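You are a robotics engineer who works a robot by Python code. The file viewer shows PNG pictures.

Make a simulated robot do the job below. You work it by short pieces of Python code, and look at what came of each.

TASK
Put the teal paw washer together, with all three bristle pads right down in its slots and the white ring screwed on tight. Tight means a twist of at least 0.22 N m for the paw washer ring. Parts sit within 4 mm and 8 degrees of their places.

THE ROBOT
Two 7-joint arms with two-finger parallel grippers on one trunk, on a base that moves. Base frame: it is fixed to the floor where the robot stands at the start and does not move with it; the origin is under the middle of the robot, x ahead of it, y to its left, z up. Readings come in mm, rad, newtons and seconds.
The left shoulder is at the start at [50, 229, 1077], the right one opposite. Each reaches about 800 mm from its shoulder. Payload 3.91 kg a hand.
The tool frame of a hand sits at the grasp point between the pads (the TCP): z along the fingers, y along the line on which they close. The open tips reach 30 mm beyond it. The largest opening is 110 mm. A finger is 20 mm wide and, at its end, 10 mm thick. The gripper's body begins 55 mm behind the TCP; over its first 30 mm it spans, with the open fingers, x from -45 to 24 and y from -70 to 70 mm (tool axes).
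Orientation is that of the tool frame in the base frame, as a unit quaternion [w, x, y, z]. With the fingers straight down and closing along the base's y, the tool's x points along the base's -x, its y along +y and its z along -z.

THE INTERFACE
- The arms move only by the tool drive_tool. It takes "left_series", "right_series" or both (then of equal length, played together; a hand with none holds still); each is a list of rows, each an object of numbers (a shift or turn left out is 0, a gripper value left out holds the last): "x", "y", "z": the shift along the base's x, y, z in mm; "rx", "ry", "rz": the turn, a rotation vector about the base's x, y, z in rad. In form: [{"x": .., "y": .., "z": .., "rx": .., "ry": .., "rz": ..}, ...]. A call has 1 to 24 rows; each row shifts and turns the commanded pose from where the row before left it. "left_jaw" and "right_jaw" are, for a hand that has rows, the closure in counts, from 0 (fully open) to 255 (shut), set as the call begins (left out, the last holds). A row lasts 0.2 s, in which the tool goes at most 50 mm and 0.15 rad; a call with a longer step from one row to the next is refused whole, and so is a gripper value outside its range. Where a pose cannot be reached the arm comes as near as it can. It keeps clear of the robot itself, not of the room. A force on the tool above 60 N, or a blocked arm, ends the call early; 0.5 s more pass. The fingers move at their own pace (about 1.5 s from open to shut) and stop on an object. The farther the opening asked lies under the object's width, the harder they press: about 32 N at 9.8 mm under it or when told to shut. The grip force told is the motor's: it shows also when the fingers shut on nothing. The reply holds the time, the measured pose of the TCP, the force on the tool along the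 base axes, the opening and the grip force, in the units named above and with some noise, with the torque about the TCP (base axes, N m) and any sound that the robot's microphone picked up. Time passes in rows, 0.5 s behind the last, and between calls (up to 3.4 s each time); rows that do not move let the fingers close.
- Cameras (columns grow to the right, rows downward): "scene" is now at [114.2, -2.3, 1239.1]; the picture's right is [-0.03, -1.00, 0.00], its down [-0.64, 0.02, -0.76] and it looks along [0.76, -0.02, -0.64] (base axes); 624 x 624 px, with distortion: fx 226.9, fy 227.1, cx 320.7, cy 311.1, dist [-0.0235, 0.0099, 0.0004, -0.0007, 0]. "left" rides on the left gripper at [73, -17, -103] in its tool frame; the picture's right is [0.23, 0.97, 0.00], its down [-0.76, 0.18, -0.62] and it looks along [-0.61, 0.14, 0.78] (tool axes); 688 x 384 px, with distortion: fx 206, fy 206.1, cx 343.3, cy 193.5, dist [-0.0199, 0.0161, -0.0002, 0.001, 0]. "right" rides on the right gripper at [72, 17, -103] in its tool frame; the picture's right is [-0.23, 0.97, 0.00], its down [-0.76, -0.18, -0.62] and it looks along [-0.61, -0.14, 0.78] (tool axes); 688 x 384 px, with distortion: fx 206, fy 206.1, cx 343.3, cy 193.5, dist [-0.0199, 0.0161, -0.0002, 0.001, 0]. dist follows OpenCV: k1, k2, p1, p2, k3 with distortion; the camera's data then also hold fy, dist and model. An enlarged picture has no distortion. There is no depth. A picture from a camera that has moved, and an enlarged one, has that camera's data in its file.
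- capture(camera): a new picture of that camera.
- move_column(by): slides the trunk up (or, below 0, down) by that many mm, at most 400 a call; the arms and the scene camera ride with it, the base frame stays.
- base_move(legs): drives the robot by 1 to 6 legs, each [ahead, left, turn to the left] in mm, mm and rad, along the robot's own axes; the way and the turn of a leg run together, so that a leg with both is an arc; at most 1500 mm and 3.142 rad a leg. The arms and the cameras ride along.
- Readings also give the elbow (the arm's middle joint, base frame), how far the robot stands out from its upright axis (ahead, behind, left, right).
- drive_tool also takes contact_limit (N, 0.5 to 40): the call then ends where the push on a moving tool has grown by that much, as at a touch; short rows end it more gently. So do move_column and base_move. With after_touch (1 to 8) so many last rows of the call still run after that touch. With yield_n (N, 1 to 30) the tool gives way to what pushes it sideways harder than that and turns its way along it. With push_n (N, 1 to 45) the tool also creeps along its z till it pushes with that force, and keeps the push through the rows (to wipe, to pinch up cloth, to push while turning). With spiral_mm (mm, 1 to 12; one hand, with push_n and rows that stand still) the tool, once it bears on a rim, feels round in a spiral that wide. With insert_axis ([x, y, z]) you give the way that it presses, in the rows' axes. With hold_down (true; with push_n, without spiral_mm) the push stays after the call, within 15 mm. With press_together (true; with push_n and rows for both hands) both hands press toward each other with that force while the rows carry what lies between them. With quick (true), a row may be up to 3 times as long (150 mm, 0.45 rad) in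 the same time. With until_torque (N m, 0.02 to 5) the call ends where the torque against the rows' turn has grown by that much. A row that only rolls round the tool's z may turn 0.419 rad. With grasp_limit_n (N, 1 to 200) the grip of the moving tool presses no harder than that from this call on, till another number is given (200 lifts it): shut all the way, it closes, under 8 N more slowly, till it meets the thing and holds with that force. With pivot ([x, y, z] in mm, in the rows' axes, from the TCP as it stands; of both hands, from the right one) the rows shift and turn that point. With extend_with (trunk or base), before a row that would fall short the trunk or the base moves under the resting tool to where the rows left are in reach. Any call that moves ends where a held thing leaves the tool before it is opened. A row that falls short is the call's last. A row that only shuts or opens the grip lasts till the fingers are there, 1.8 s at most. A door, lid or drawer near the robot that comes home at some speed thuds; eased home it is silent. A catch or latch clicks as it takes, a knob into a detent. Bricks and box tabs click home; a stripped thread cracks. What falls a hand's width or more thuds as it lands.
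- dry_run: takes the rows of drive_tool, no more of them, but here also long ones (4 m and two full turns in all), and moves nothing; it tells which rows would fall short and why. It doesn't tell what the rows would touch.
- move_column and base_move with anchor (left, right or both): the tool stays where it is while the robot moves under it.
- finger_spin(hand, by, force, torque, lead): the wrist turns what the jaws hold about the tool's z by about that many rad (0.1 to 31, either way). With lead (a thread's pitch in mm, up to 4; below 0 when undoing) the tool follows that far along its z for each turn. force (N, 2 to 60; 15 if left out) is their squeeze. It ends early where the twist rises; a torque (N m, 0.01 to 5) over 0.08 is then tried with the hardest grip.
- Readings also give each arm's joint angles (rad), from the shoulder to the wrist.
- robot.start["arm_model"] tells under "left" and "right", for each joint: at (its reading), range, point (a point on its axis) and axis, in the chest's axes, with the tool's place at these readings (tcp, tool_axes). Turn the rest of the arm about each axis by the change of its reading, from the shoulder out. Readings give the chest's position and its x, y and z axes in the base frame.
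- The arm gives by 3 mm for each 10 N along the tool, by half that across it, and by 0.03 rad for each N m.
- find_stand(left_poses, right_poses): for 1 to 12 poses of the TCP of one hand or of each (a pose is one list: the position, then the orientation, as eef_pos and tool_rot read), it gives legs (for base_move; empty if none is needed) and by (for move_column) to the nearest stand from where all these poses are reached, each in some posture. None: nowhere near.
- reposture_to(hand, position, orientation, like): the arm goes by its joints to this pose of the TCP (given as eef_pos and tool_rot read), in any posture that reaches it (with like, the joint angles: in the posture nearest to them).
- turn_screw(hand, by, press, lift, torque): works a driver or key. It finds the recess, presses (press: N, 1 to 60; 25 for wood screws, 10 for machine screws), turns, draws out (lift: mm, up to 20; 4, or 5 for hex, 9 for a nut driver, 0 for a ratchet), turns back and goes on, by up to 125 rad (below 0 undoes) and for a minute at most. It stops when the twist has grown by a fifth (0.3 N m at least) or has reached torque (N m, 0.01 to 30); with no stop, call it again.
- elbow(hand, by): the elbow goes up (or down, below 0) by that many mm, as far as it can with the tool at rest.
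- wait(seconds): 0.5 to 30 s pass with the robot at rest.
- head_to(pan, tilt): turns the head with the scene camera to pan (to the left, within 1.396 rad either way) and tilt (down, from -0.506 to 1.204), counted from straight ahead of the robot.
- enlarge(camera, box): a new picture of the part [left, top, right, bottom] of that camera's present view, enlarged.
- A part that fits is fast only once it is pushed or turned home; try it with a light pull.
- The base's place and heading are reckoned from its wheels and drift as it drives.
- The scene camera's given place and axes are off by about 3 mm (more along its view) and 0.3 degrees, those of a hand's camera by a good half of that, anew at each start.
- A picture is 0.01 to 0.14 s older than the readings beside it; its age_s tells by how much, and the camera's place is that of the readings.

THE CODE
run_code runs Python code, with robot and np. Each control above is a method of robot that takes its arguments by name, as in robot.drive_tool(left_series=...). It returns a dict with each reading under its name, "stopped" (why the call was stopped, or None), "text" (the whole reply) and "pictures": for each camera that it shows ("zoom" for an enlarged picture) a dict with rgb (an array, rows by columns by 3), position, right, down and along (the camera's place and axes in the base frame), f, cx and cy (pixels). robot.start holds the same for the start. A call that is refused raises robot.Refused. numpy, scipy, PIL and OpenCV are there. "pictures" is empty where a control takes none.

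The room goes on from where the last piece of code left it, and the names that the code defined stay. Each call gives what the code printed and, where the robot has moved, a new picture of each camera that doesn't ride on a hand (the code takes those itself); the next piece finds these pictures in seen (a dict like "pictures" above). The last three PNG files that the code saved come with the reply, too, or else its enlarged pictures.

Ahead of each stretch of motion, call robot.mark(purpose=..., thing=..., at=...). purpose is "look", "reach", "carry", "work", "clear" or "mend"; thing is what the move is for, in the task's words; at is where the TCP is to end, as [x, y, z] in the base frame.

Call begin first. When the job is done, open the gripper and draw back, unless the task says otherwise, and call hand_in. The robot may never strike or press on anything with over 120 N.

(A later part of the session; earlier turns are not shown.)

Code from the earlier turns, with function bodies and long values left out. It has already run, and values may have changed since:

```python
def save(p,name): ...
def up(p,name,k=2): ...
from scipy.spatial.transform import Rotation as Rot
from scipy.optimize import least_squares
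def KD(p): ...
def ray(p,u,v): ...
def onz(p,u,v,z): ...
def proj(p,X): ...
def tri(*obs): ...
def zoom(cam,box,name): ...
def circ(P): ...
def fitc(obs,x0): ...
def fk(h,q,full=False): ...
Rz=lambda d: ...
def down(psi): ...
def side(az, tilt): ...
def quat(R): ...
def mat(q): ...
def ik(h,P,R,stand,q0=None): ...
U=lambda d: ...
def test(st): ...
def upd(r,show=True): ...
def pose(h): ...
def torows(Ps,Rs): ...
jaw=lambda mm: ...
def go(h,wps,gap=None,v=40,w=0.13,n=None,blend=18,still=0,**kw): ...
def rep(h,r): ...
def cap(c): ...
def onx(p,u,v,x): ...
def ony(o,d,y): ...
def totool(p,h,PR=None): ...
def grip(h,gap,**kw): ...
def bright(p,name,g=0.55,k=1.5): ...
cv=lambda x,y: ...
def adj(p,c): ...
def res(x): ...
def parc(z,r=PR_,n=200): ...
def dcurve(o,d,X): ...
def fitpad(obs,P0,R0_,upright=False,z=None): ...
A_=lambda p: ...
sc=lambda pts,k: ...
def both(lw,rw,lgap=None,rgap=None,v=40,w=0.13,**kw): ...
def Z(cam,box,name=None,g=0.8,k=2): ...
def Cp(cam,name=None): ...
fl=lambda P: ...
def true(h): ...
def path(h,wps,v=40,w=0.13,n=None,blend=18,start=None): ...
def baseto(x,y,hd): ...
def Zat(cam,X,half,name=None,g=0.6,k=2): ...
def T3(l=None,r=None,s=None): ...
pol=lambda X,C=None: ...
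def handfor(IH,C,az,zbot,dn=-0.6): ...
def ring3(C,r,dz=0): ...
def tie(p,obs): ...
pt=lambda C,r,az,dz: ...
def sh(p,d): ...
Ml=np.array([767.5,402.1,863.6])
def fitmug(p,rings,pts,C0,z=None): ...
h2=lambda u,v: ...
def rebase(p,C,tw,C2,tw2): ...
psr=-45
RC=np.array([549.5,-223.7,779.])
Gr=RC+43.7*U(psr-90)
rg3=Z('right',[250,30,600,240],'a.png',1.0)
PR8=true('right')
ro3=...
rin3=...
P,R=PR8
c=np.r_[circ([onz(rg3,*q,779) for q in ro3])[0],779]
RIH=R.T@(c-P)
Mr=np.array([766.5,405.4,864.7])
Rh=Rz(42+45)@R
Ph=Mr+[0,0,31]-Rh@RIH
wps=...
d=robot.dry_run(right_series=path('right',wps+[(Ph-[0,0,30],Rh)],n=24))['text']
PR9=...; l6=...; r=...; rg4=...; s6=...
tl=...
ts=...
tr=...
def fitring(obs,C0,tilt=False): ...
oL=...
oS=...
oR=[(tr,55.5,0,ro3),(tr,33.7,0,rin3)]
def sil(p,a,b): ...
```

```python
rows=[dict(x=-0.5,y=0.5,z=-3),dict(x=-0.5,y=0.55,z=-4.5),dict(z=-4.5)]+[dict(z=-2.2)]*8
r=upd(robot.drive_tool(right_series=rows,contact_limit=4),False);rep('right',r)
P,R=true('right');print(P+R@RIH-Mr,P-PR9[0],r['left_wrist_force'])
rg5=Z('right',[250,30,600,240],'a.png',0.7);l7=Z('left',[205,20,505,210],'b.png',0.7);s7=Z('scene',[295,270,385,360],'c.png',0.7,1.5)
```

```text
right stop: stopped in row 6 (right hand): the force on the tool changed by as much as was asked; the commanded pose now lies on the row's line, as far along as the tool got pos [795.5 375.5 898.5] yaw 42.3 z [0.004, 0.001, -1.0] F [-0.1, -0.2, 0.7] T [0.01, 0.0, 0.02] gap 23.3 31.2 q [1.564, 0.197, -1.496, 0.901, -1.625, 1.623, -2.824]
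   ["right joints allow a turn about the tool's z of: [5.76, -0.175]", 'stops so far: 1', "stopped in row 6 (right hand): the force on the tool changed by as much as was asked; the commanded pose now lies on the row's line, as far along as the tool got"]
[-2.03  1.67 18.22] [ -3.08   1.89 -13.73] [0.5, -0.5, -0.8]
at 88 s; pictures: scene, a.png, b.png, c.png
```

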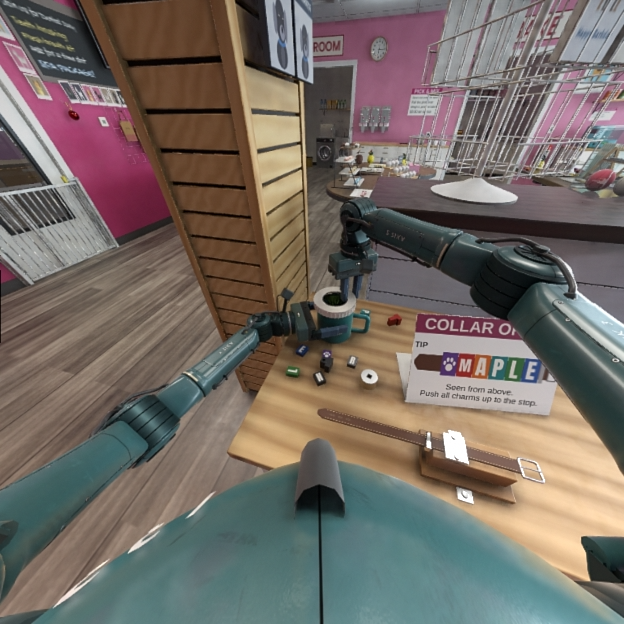

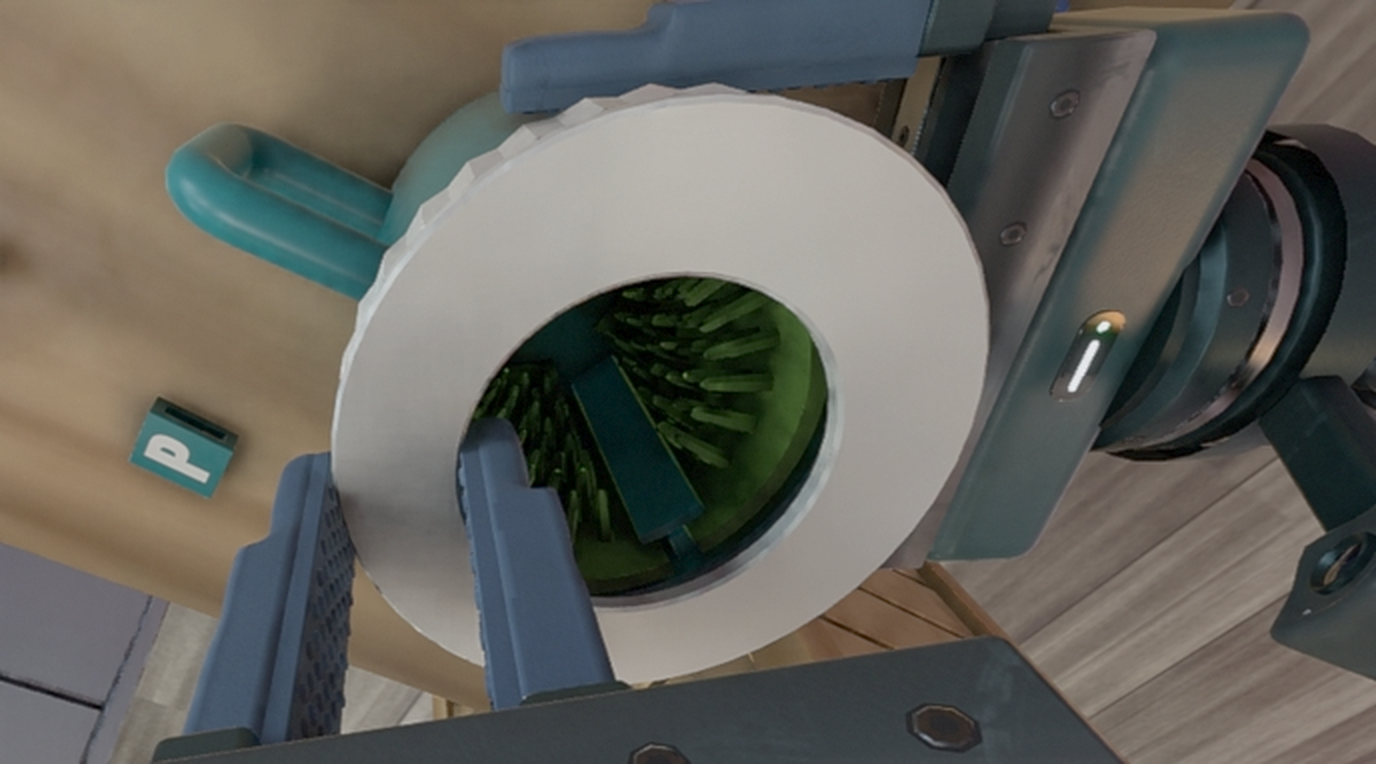

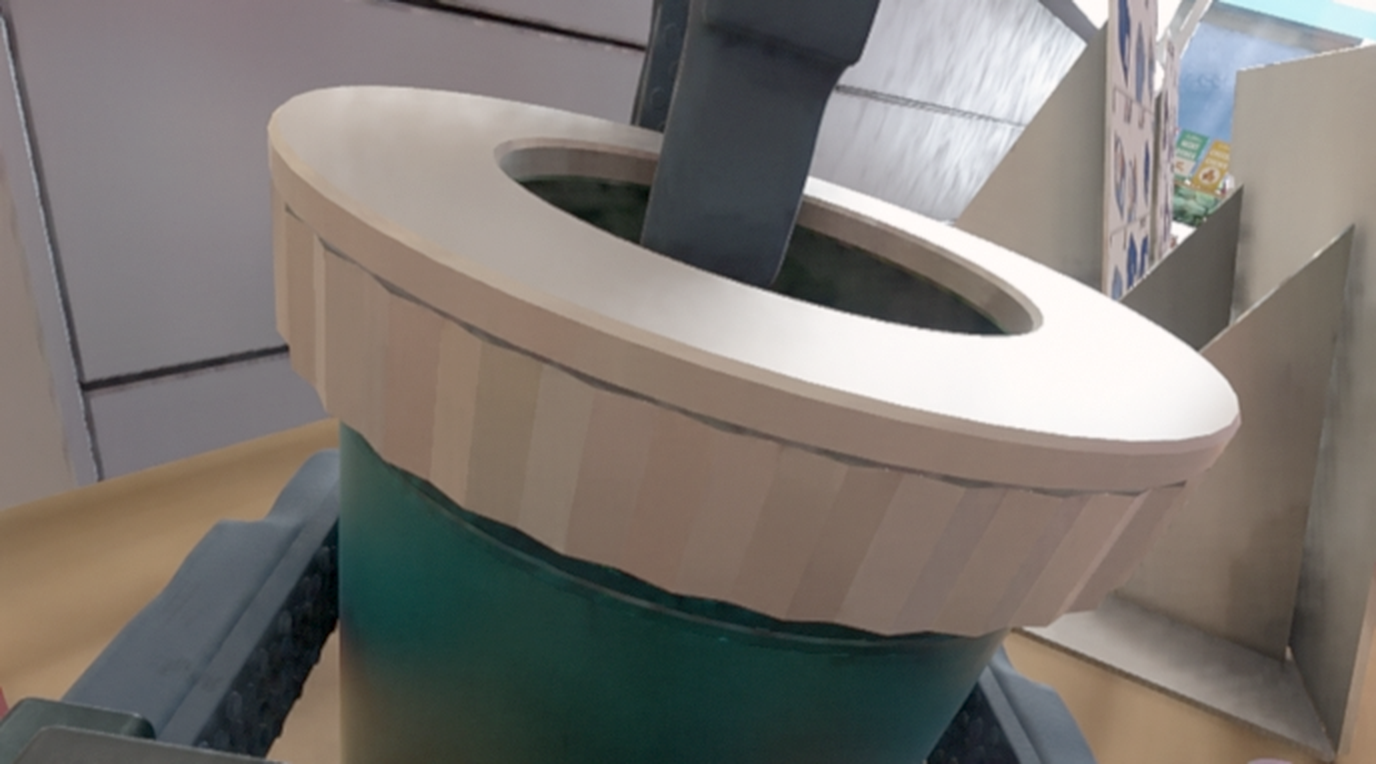

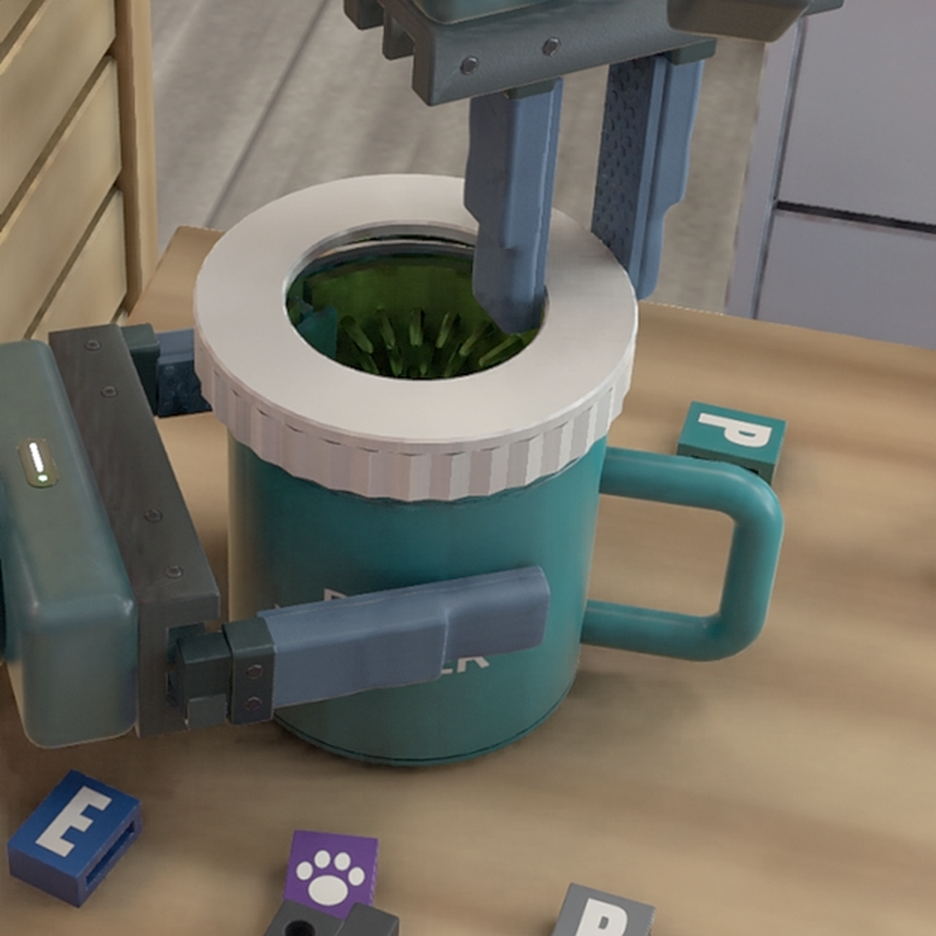

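```python
dL=tl['position']-l6['position'];dS=ts['position']-s6['position']
oL=[(sh(l7,dL),55.3,0,sc([(268,130),(290,98),(360,86),(480,96),(620,124),(900,203),(1050,260),(1170,333),(1238,405),(1200,436),(1100,441),(950,422),(800,387),(600,322),(420,246),(310,180)],2)),(sh(l7,dL),33.7,0,sc([(495,152),(540,138),(640,149),(880,220),(980,266),(1043,320),(980,335),(860,315),(700,267),(560,207)],2))]
oS=[(sh(s7,dS),55.5,0,sc([(195,300),(222,238),(300,190),(400,174),(585,227),(637,310),(612,373),(535,421),(420,439),(300,415),(220,358)],1.5)),(sh(s7,dS),33.7,0,sc([(283,290),(315,246),(410,220),(320,352),(415,379),(505,364),(550,305)],1.5))]
for o in (oL,oS,oL+oS): fitring(o,Mr+[0,0,19])
fitring(oL+oS,Mr+[0,0,19],True)
for p,m,g in ((l7,sc([(340,560),(965,700)],2),sc([(269,160),(1227,448)],2)),(s7,sc([(229,520),(590,560)],1.5),sc([(193,310),(639,320)],1.5))):
    am,hm,D=sil(p,*m);ag,hg,_=sil(p,*g);print('view az',am,'left offset',round(np.radians(ag-am)*D,2),'dist mug',50/np.sin(hm),'ring',56/np.sin(hg))
```

```text
ring rel [-1.36  2.75 19.31] tilt deg [-0.01  0.  ] err 1.02
ring rel [-1.44  1.47 19.07] tilt deg [0. 0.] err 0.41
ring rel [-1.19  1.66 19.07] tilt deg [-0.01  0.  ] err 1.15
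ring rel [-1.15  1.62 19.1 ] tilt deg [-0.41 -0.01] err 0.77
view az -65.28 left offset -0.63 dist mug 117.60768477430969 ring 114.8902598767591
view az 13.8 left offset 1.91 dist mug 480.95811418962154 ring 475.5449730595541
at 88 s; pictures: none, as the robot has not moved
```

```python
P0_=true('right')[0]
rows=[dict(x=0.4,y=-0.5,z=0.6),dict(x=0.6,y=-0.9,z=0)]+[dict(z=-1.0)]*3+[dict(z=-1.8)]*7
r=upd(robot.drive_tool(right_series=rows,contact_limit=5),False);rep('right',r)
P,R=true('right');print(P+R@RIH-Mr,P-P0_,r['left_wrist_force'])
l7=Z('left',[205,20,505,210],'b.png',0.7);s7=Z('scene',[295,270,385,360],'c.png',0.7,1.5)
```

```text
right stop: stopped in row 9 (right hand): the force on the tool changed by as much as was asked; the commanded pose now lies on the row's line, as far along as the tool got pos [795.8 372.2 893. ] yaw 42.2 z [0.003, -0.001, -1.0] F [-0.4, 0.3, -0.1] T [-0.01, -0.01, -0.05] gap 23.3 31.9 q [1.553, 0.204, -1.499, 0.904, -1.628, 1.613, -2.826]
   ["right joints allow a turn about the tool's z of: [5.76, -0.175]", 'stops so far: 1', "stopped in row 9 (right hand): the force on the tool changed by as much as was asked; the commanded pose now lies on the row's line, as far along as the tool got"]
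[ 0.46  0.18 11.55] [ 2.42 -1.55 -6.67] [-0.4, -1.0, 0.3]
at 90 s; pictures: scene, b.png, c.png
```

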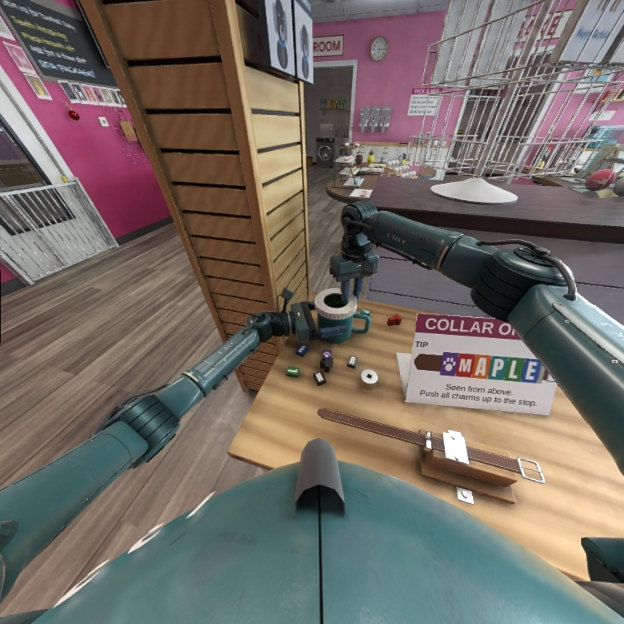

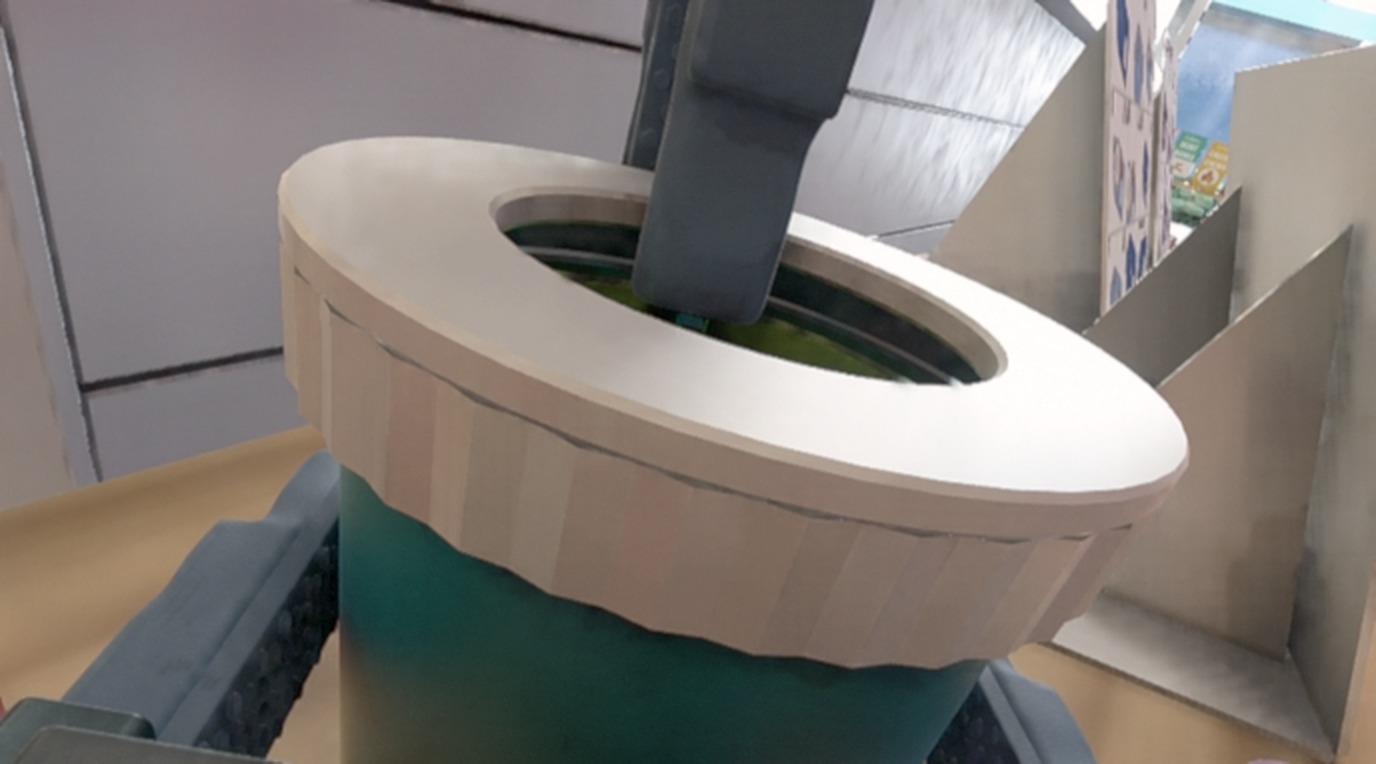

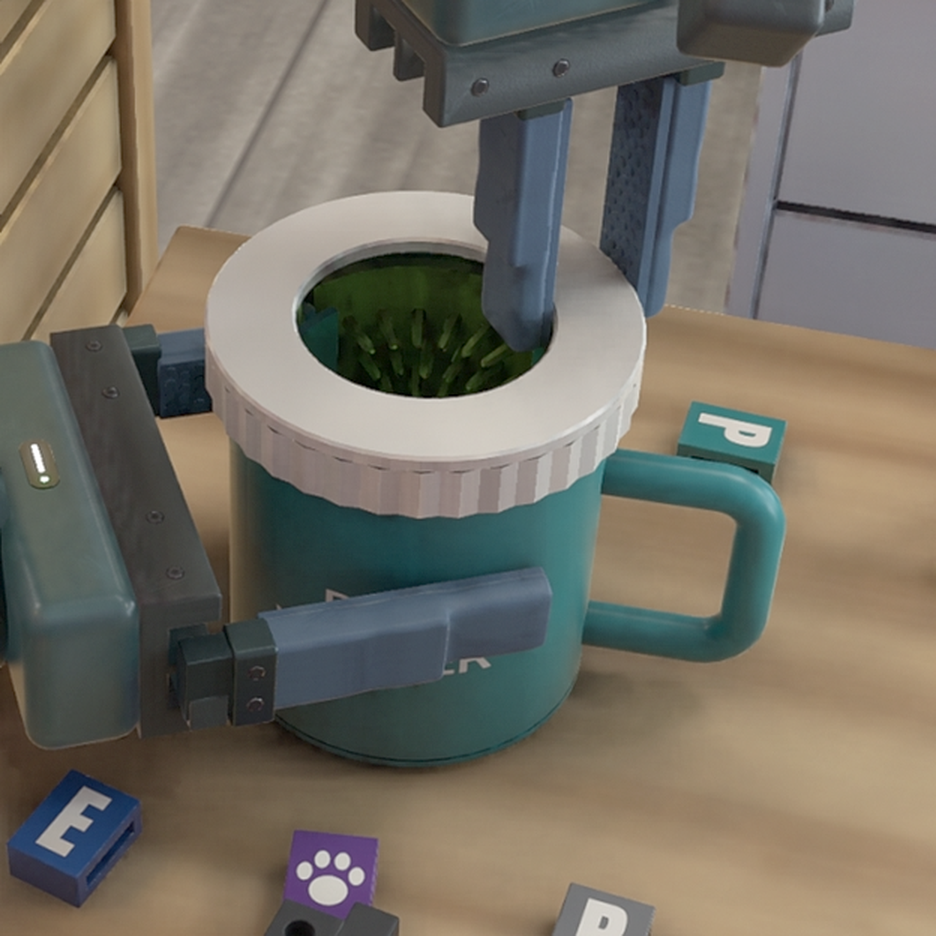

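```python
robot.mark(purpose='work',thing='white ring',at=fl(pose('right')[0]))
r=grip('left',0,grasp_limit_n=10)
def twist(r):
    P,R=pose('right');a=-(R@RIH);F=np.array(r['right_wrist_force']);tR=r['right_wrist_torque'][2]+np.cross(a,F)[2]
    b_=true('left')[0]-Ml;tL=r['left_wrist_torque'][2]+np.cross(b_,np.array(r['left_wrist_force']))[2]
    Pt,Rt=true('right');print('twist right %.3f left %.3f'%(tR,tL),'ring rel',Pt+Rt@RIH-Mr,P+R@RIH-Mr,'left F',r['left_wrist_force'],'T',r['left_wrist_torque'],r['left_finger_gap'],r['left_finger_force'])
def screw(n,step,dxy=(0,0),**kw):
    P,R=true('right');rows=[dict(rz=-step,x=dxy[0]/n,y=dxy[1]/n)]*n
    r=upd(robot.drive_tool(right_series=rows,pivot=fl(R@RIH),**kw),False);rep('right',r);twist(r);return r
r=screw(14,0.11,push_n=4,until_torque=0.3)
rg5=Z('right',[250,30,600,240],'a.png',0.7);l8=Z('left',[205,20,505,210],'b.png',0.7)
```

```text
left stop: None pos [758.6 416.5 822.4] yaw -235.8 z [0.561, -0.827, -0.037] F [-0.3, -0.4, -0.5] T [-0.01, 0.0, 0.0] gap 99.8 9.4 q [0.761, 0.216, -0.815, 1.025, -0.908, 0.808, -1.618]
   ['left_mean force: [-0.25, -0.19, 0.05]', 'right_mean force: [0.4, 1.32, 0.74]', "left joints allow a turn about the tool's z of: [1.396, -5.411]", 'stops so far: 1']
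right stop: None pos [735.1 374.1 892.4] yaw -45.9 z [0.004, 0.0, -1.0] F [1.7, 1.5, 4.1] T [-0.05, 0.05, 0.06] gap 23.3 31.8 q [1.527, 0.305, -1.473, 1.257, -1.639, 1.634, -1.04]
   ["right joints allow a turn about the tool's z of: [4.014, -1.92]", 'stops so far: 1']
twist right 5.309 left 31.127 ring rel [ 0.5  -2.08 11.38] [ 0.38 -0.17 10.36] left F [-1.4, -1.2, 0.4] T [0.03, -0.22, -0.05] 99.8 9.8
at 94 s; pictures: scene, a.png, b.png
```

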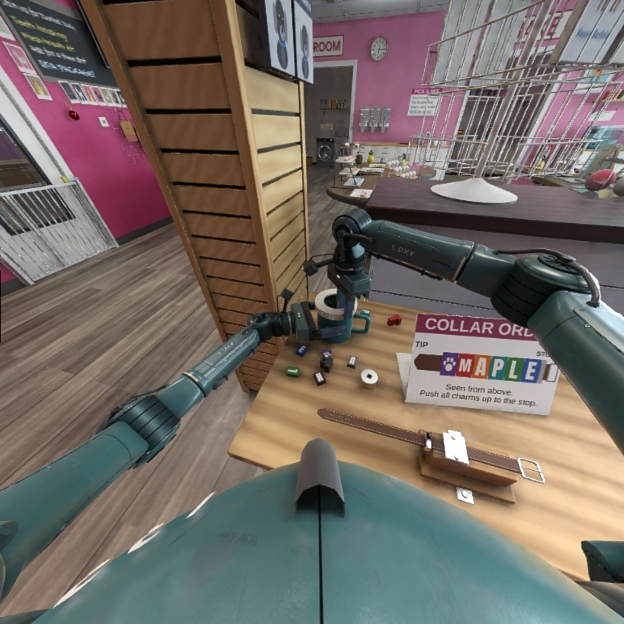

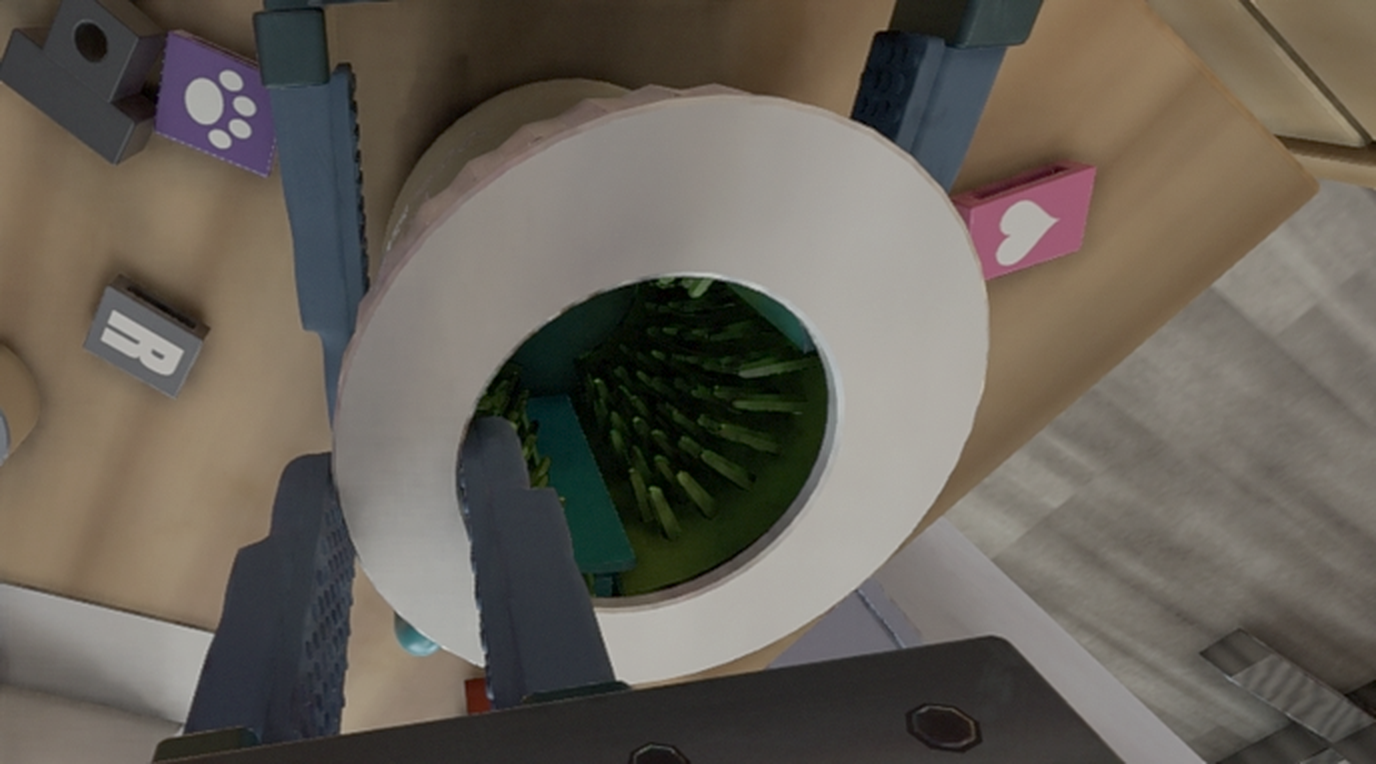

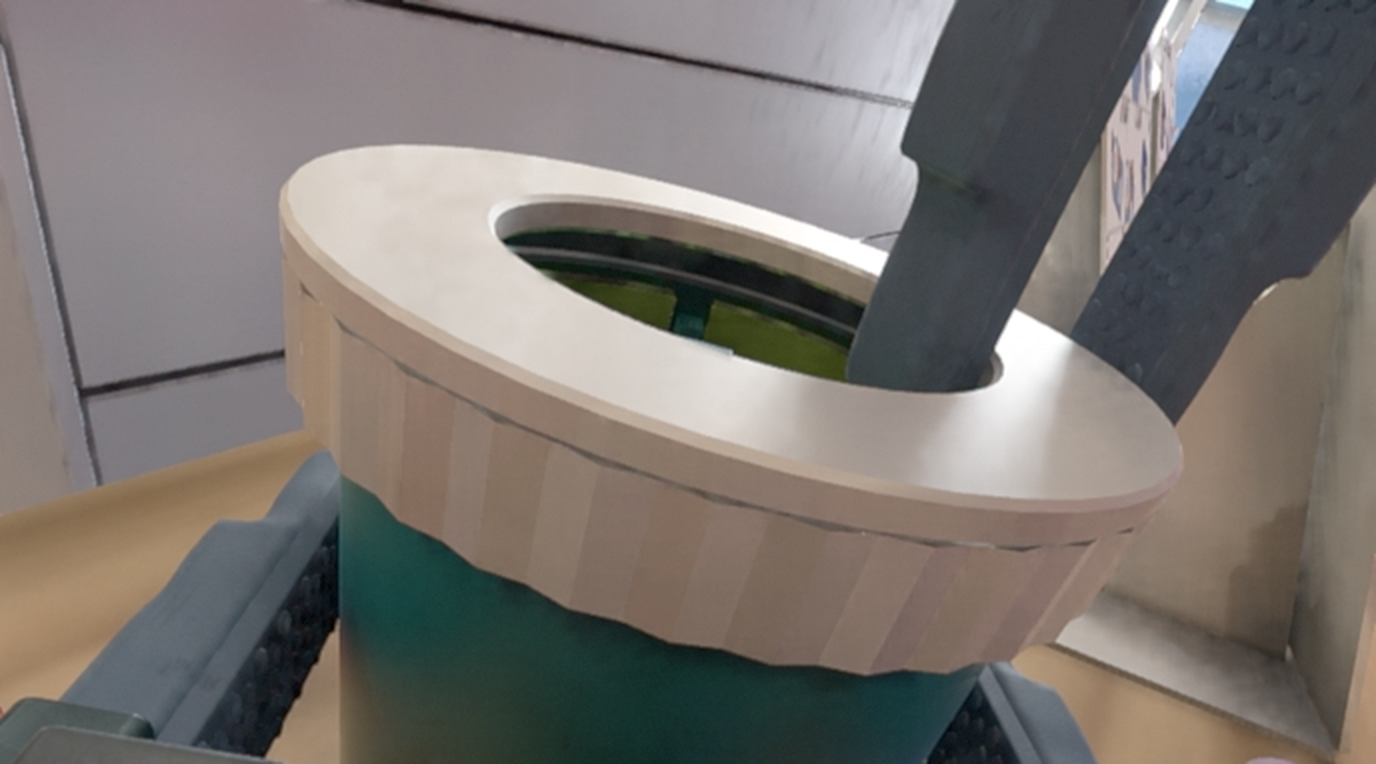

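```python
def twist(r):
    P,R=pose('right');a=-(R@RIH)/1000;F=np.array(r.get('right_mean force',r['right_wrist_force']));tR=r['right_wrist_torque'][2]+np.cross(a,F)[2]
    b_=(true('left')[0]-Ml)/1000;tL=r['left_wrist_torque'][2]+np.cross(b_,np.array(r.get('left_mean force',r['left_wrist_force'])))[2]
    Pt,Rt=true('right');print('twist right %.3f left %.3f'%(tR,tL),'ring rel',Pt+Rt@RIH-Mr,P+R@RIH-Mr,'left F',r['left_wrist_force'],'T',r['left_wrist_torque'],r['left_finger_gap'],r['left_finger_force'])
r=screw(14,0.14,dxy=(0.4,0.4),push_n=4,until_torque=0.3)
F=np.array(r['right_wrist_force'])
if not r['stopped'] and np.hypot(*F[:2])<8: r=screw(14,0.14,dxy=tuple(fl(0.25*F[:2])),push_n=4,until_torque=0.3)
rg5=Z('right',[250,30,600,240],'a.png',0.7);l9=Z('left',[205,20,505,210],'b.png',0.7);s7=Z('scene',[265,240,385,360],'c.png',0.7,1.5)
```

```text
right stop: None pos [750.9 445.2 891.6] yaw -158.3 z [-0.002, 0.002, -1.0] F [2.0, -0.2, 3.0] T [-0.07, 0.0, 0.14] gap 23.3 32.4 q [1.531, 0.007, -1.45, 0.81, -1.679, 1.63, 0.771]
   ["right joints allow a turn about the tool's z of: [2.269, -3.665]", 'stops so far: 1']
twist right 0.061 left 0.046 ring rel [-0.83  0.12  9.4 ] [ 1.03 -1.34  9.31] left F [-1.2, -1.0, 0.6] T [-0.07, 0.03, 0.02] 99.8 9.9
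right stop: None pos [810.1 404.8 890.9] yaw 89.5 z [0.004, 0.004, -1.0] F [2.1, 1.4, 3.0] T [-0.04, -0.02, 0.01] gap 23.3 32.0 q [1.539, 0.014, -1.433, 0.585, -1.705, 1.614, 2.501]
   ["right joints allow a turn about the tool's z of: [0.524, -5.411]", 'stops so far: 1']
twist right 0.072 left -0.043 ring rel [0.37 1.59 8.42] [-0.75 -0.44  8.52] left F [-2.1, -0.7, -0.2] T [0.02, 0.04, -0.08] 99.8 10.6
at 100 s; pictures: scene, a.png, b.png, c.png
```

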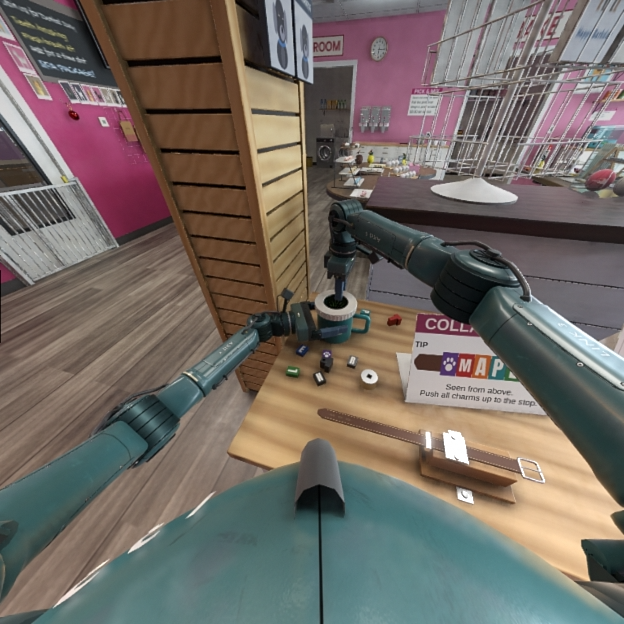

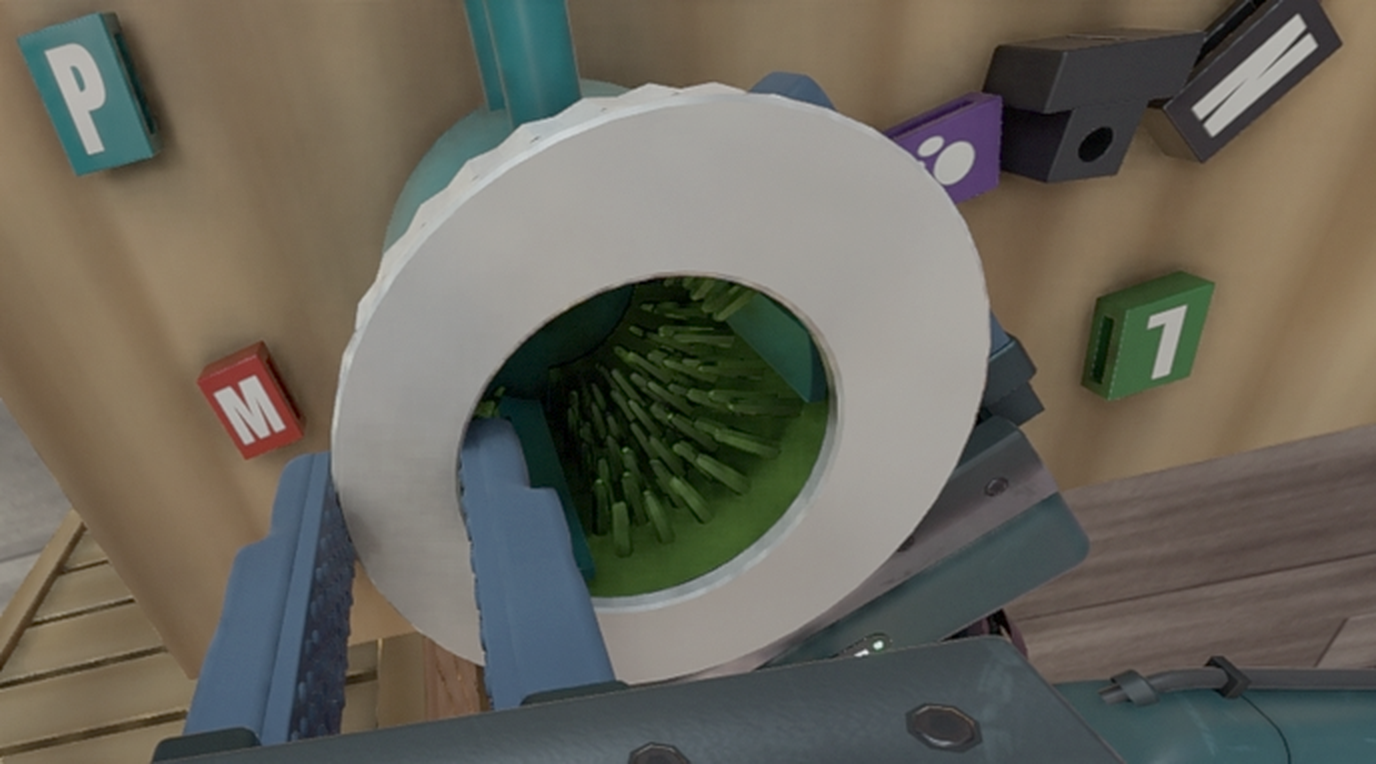

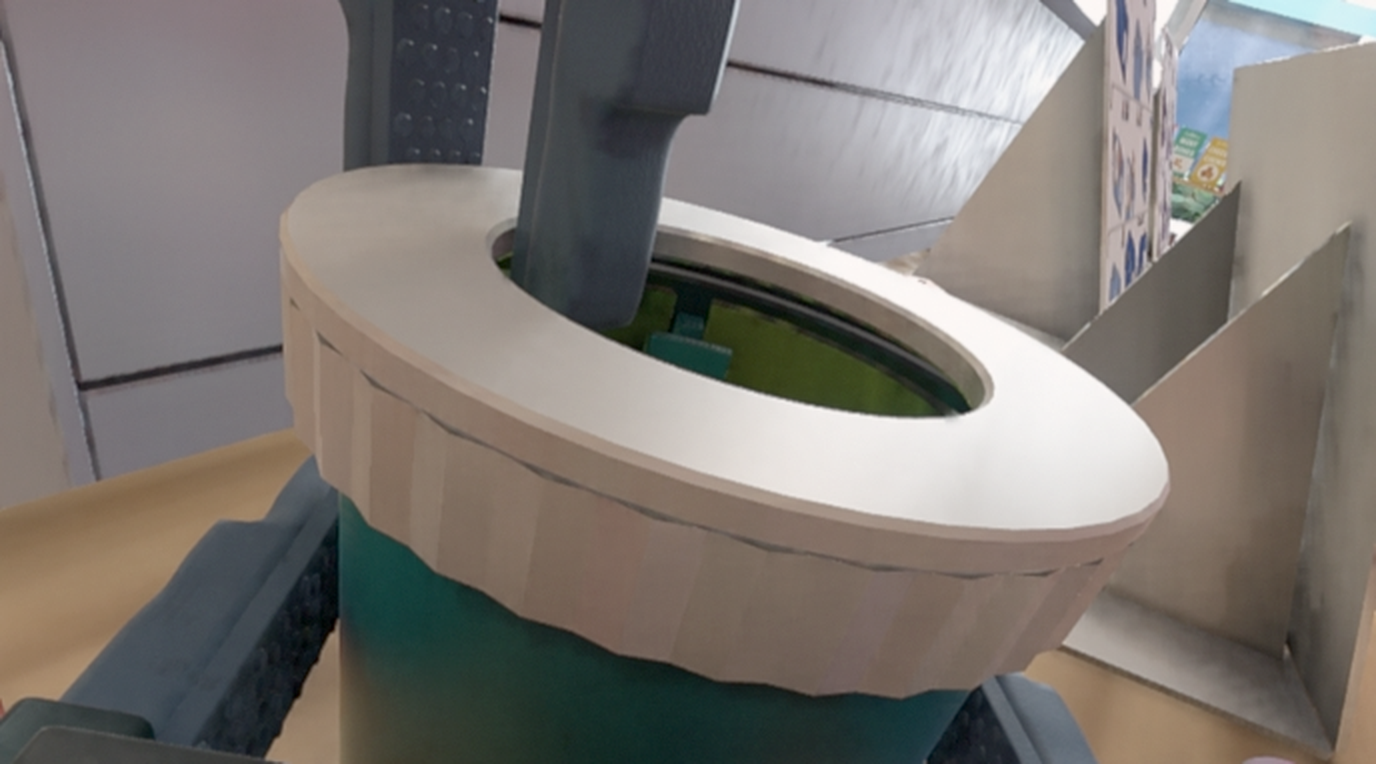

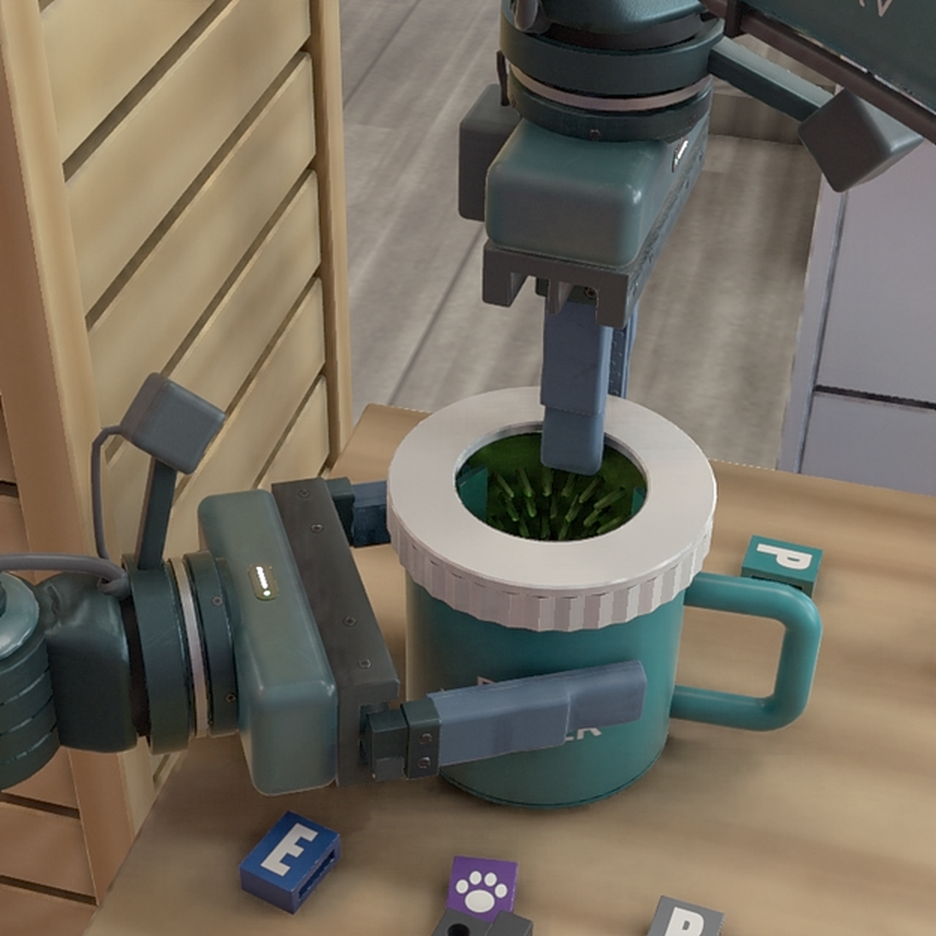

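```python
def ringL(p,o,i):
    q=dict(p);q['position']=tl['position']
    for k in ('right','down','along'):q[k]=tl[k]
    def f(x): return np.concatenate([dcurve(*ray(q,*u),ring3(Mr+x,r)) for r,us in ((55.3,sc(o,2)),(33.7,sc(i,2))) for u in us]+[x[:2]*2])
    s=least_squares(f,[0,0,10.]);print(s.x,np.abs(s.fun).max().round(2));return q,s.x
ringL(l7,[(390,136),(520,146),(640,170),(900,250),(1050,318),(1186,445),(1080,491),(900,473),(700,424),(500,348),(350,264)],[(560,186),(880,263),(1006,358),(930,385),(780,357),(600,293),(490,205)])
ringL(l8,[(400,144),(520,154),(640,178),(860,242),(1050,328),(1182,452),(1080,499),(900,482),(700,433),(500,357),(350,271)],[(560,194),(850,260),(1002,366),(930,393),(780,366),(600,301),(490,213)])
q,x=ringL(l9,[(410,163),(510,170),(680,204),(900,279),(1050,352),(1167,472),(1040,529),(900,516),(700,467),(500,388),(350,299)],[(680,229),(850,284),(993,387),(900,419),(780,398),(600,330),(486,238)])
for dz in (3,4,5): print(dz,[np.linalg.norm(dcurve(*ray(q,*u),ring3(Mr+x,33,-dz))).round(2) for u in sc([(680,258),(780,283),(880,328),(950,383)],2)])
hp=Z('scene',[335,295,385,345],'a.png',0.7,1.5)
```

```text
[ 0.19 -0.   13.24] 0.49
[ 0.2  -0.08 12.32] 0.43
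[ 0.19 -0.07  9.64] 0.62
3 [np.float64(0.94), np.float64(0.54), np.float64(0.89), np.float64(1.62)]
4 [np.float64(0.04), np.float64(0.44), np.float64(0.08), np.float64(0.72)]
5 [np.float64(1.02), np.float64(1.41), np.float64(1.04), np.float64(0.19)]
at 100 s; pictures: a.png
```

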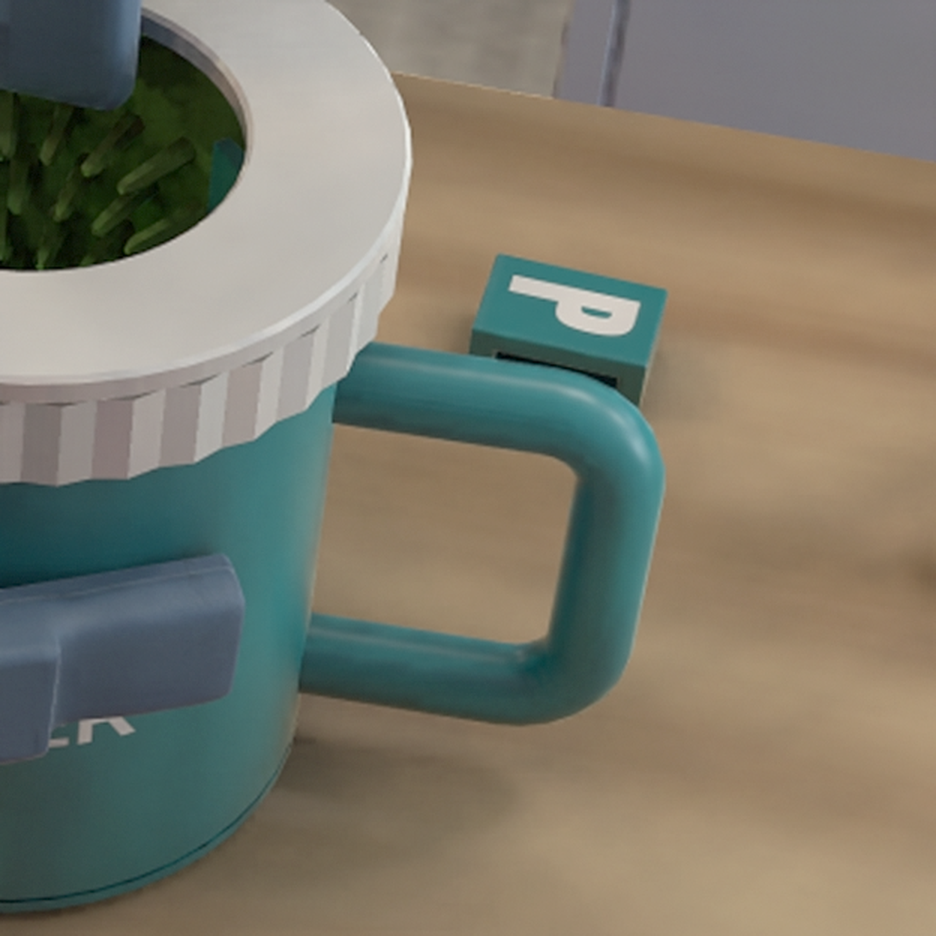

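```python
def regrip(psi_now,psi_to,ztop):
    P,R=true('right');tot=np.radians(psi_to-psi_now);Rt=down(psi_to)
    T=Mr+[0.4,0.2,ztop]-Rt@[0.3,44.4,19]
    robot.mark(purpose='reach',thing='white ring',at=fl(T))
    roll=tot-0.1-0.36;n=int(np.ceil(roll/0.41+0.6));wt=np.ones(n);wt[[0,-1]]=0.7;wt*=roll/wt.sum()
    d=T+[0,0,15]-(P+[0,0,20])
    rows=[dict(z=1.0),dict(z=9.0),dict(z=10.0,rz=0.1)]+[dict(rz=float(w)) for w in wt]+[dict(x=d[0]*k,y=d[1]*k,z=d[2]*k,rz=a) for k,a in ((.3,.145),(.4,.135),(.3,.08))]
    t=robot.dry_run(right_series=rows)['text'];print(len(rows),t)
    if 'every row' not in t: return
    r=upd(robot.drive_tool(right_series=rows,right_jaw=jaw(38)),False);rep('right',r)
    if r['stopped']: return
    r=go('right',[(T,Rt)],v=8,contact_limit=3);P,R=true('right');print('left over',T-P);return r
r=regrip(-270.5,45,8.0)
rg6=Z('right',[250,30,600,240],'a.png',0.7);l10=Z('left',[205,20,505,210],'b.png',0.7)
```

```text
19 every row is in reach
right stop: None pos [798.5 373.9 906.1] yaw 45.2 z [0.004, -0.0, -1.0] F [0.3, 0.3, 0.6] T [-0.01, 0.0, -0.01] gap 38.4 0.0 q [1.58, 0.197, -1.508, 0.888, -1.609, 1.623, -2.887]
   ["right joints allow a turn about the tool's z of: [5.934, 0.0]", 'stops so far: 1']
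right stop: None pos [797.1 375.  891.4] yaw 44.7 z [-0.006, -0.0, -1.0] F [-0.8, 0.8, 0.2] T [0.01, 0.0, -0.04] gap 38.4 0.1 q [1.557, 0.19, -1.513, 0.878, -1.613, 1.609, -2.88]
   ["right joints allow a turn about the tool's z of: [5.934, 0.0]", 'stops so far: 1']
left over [ 0.93  0.03 -0.24]
at 105 s; pictures: scene, a.png, b.png
```

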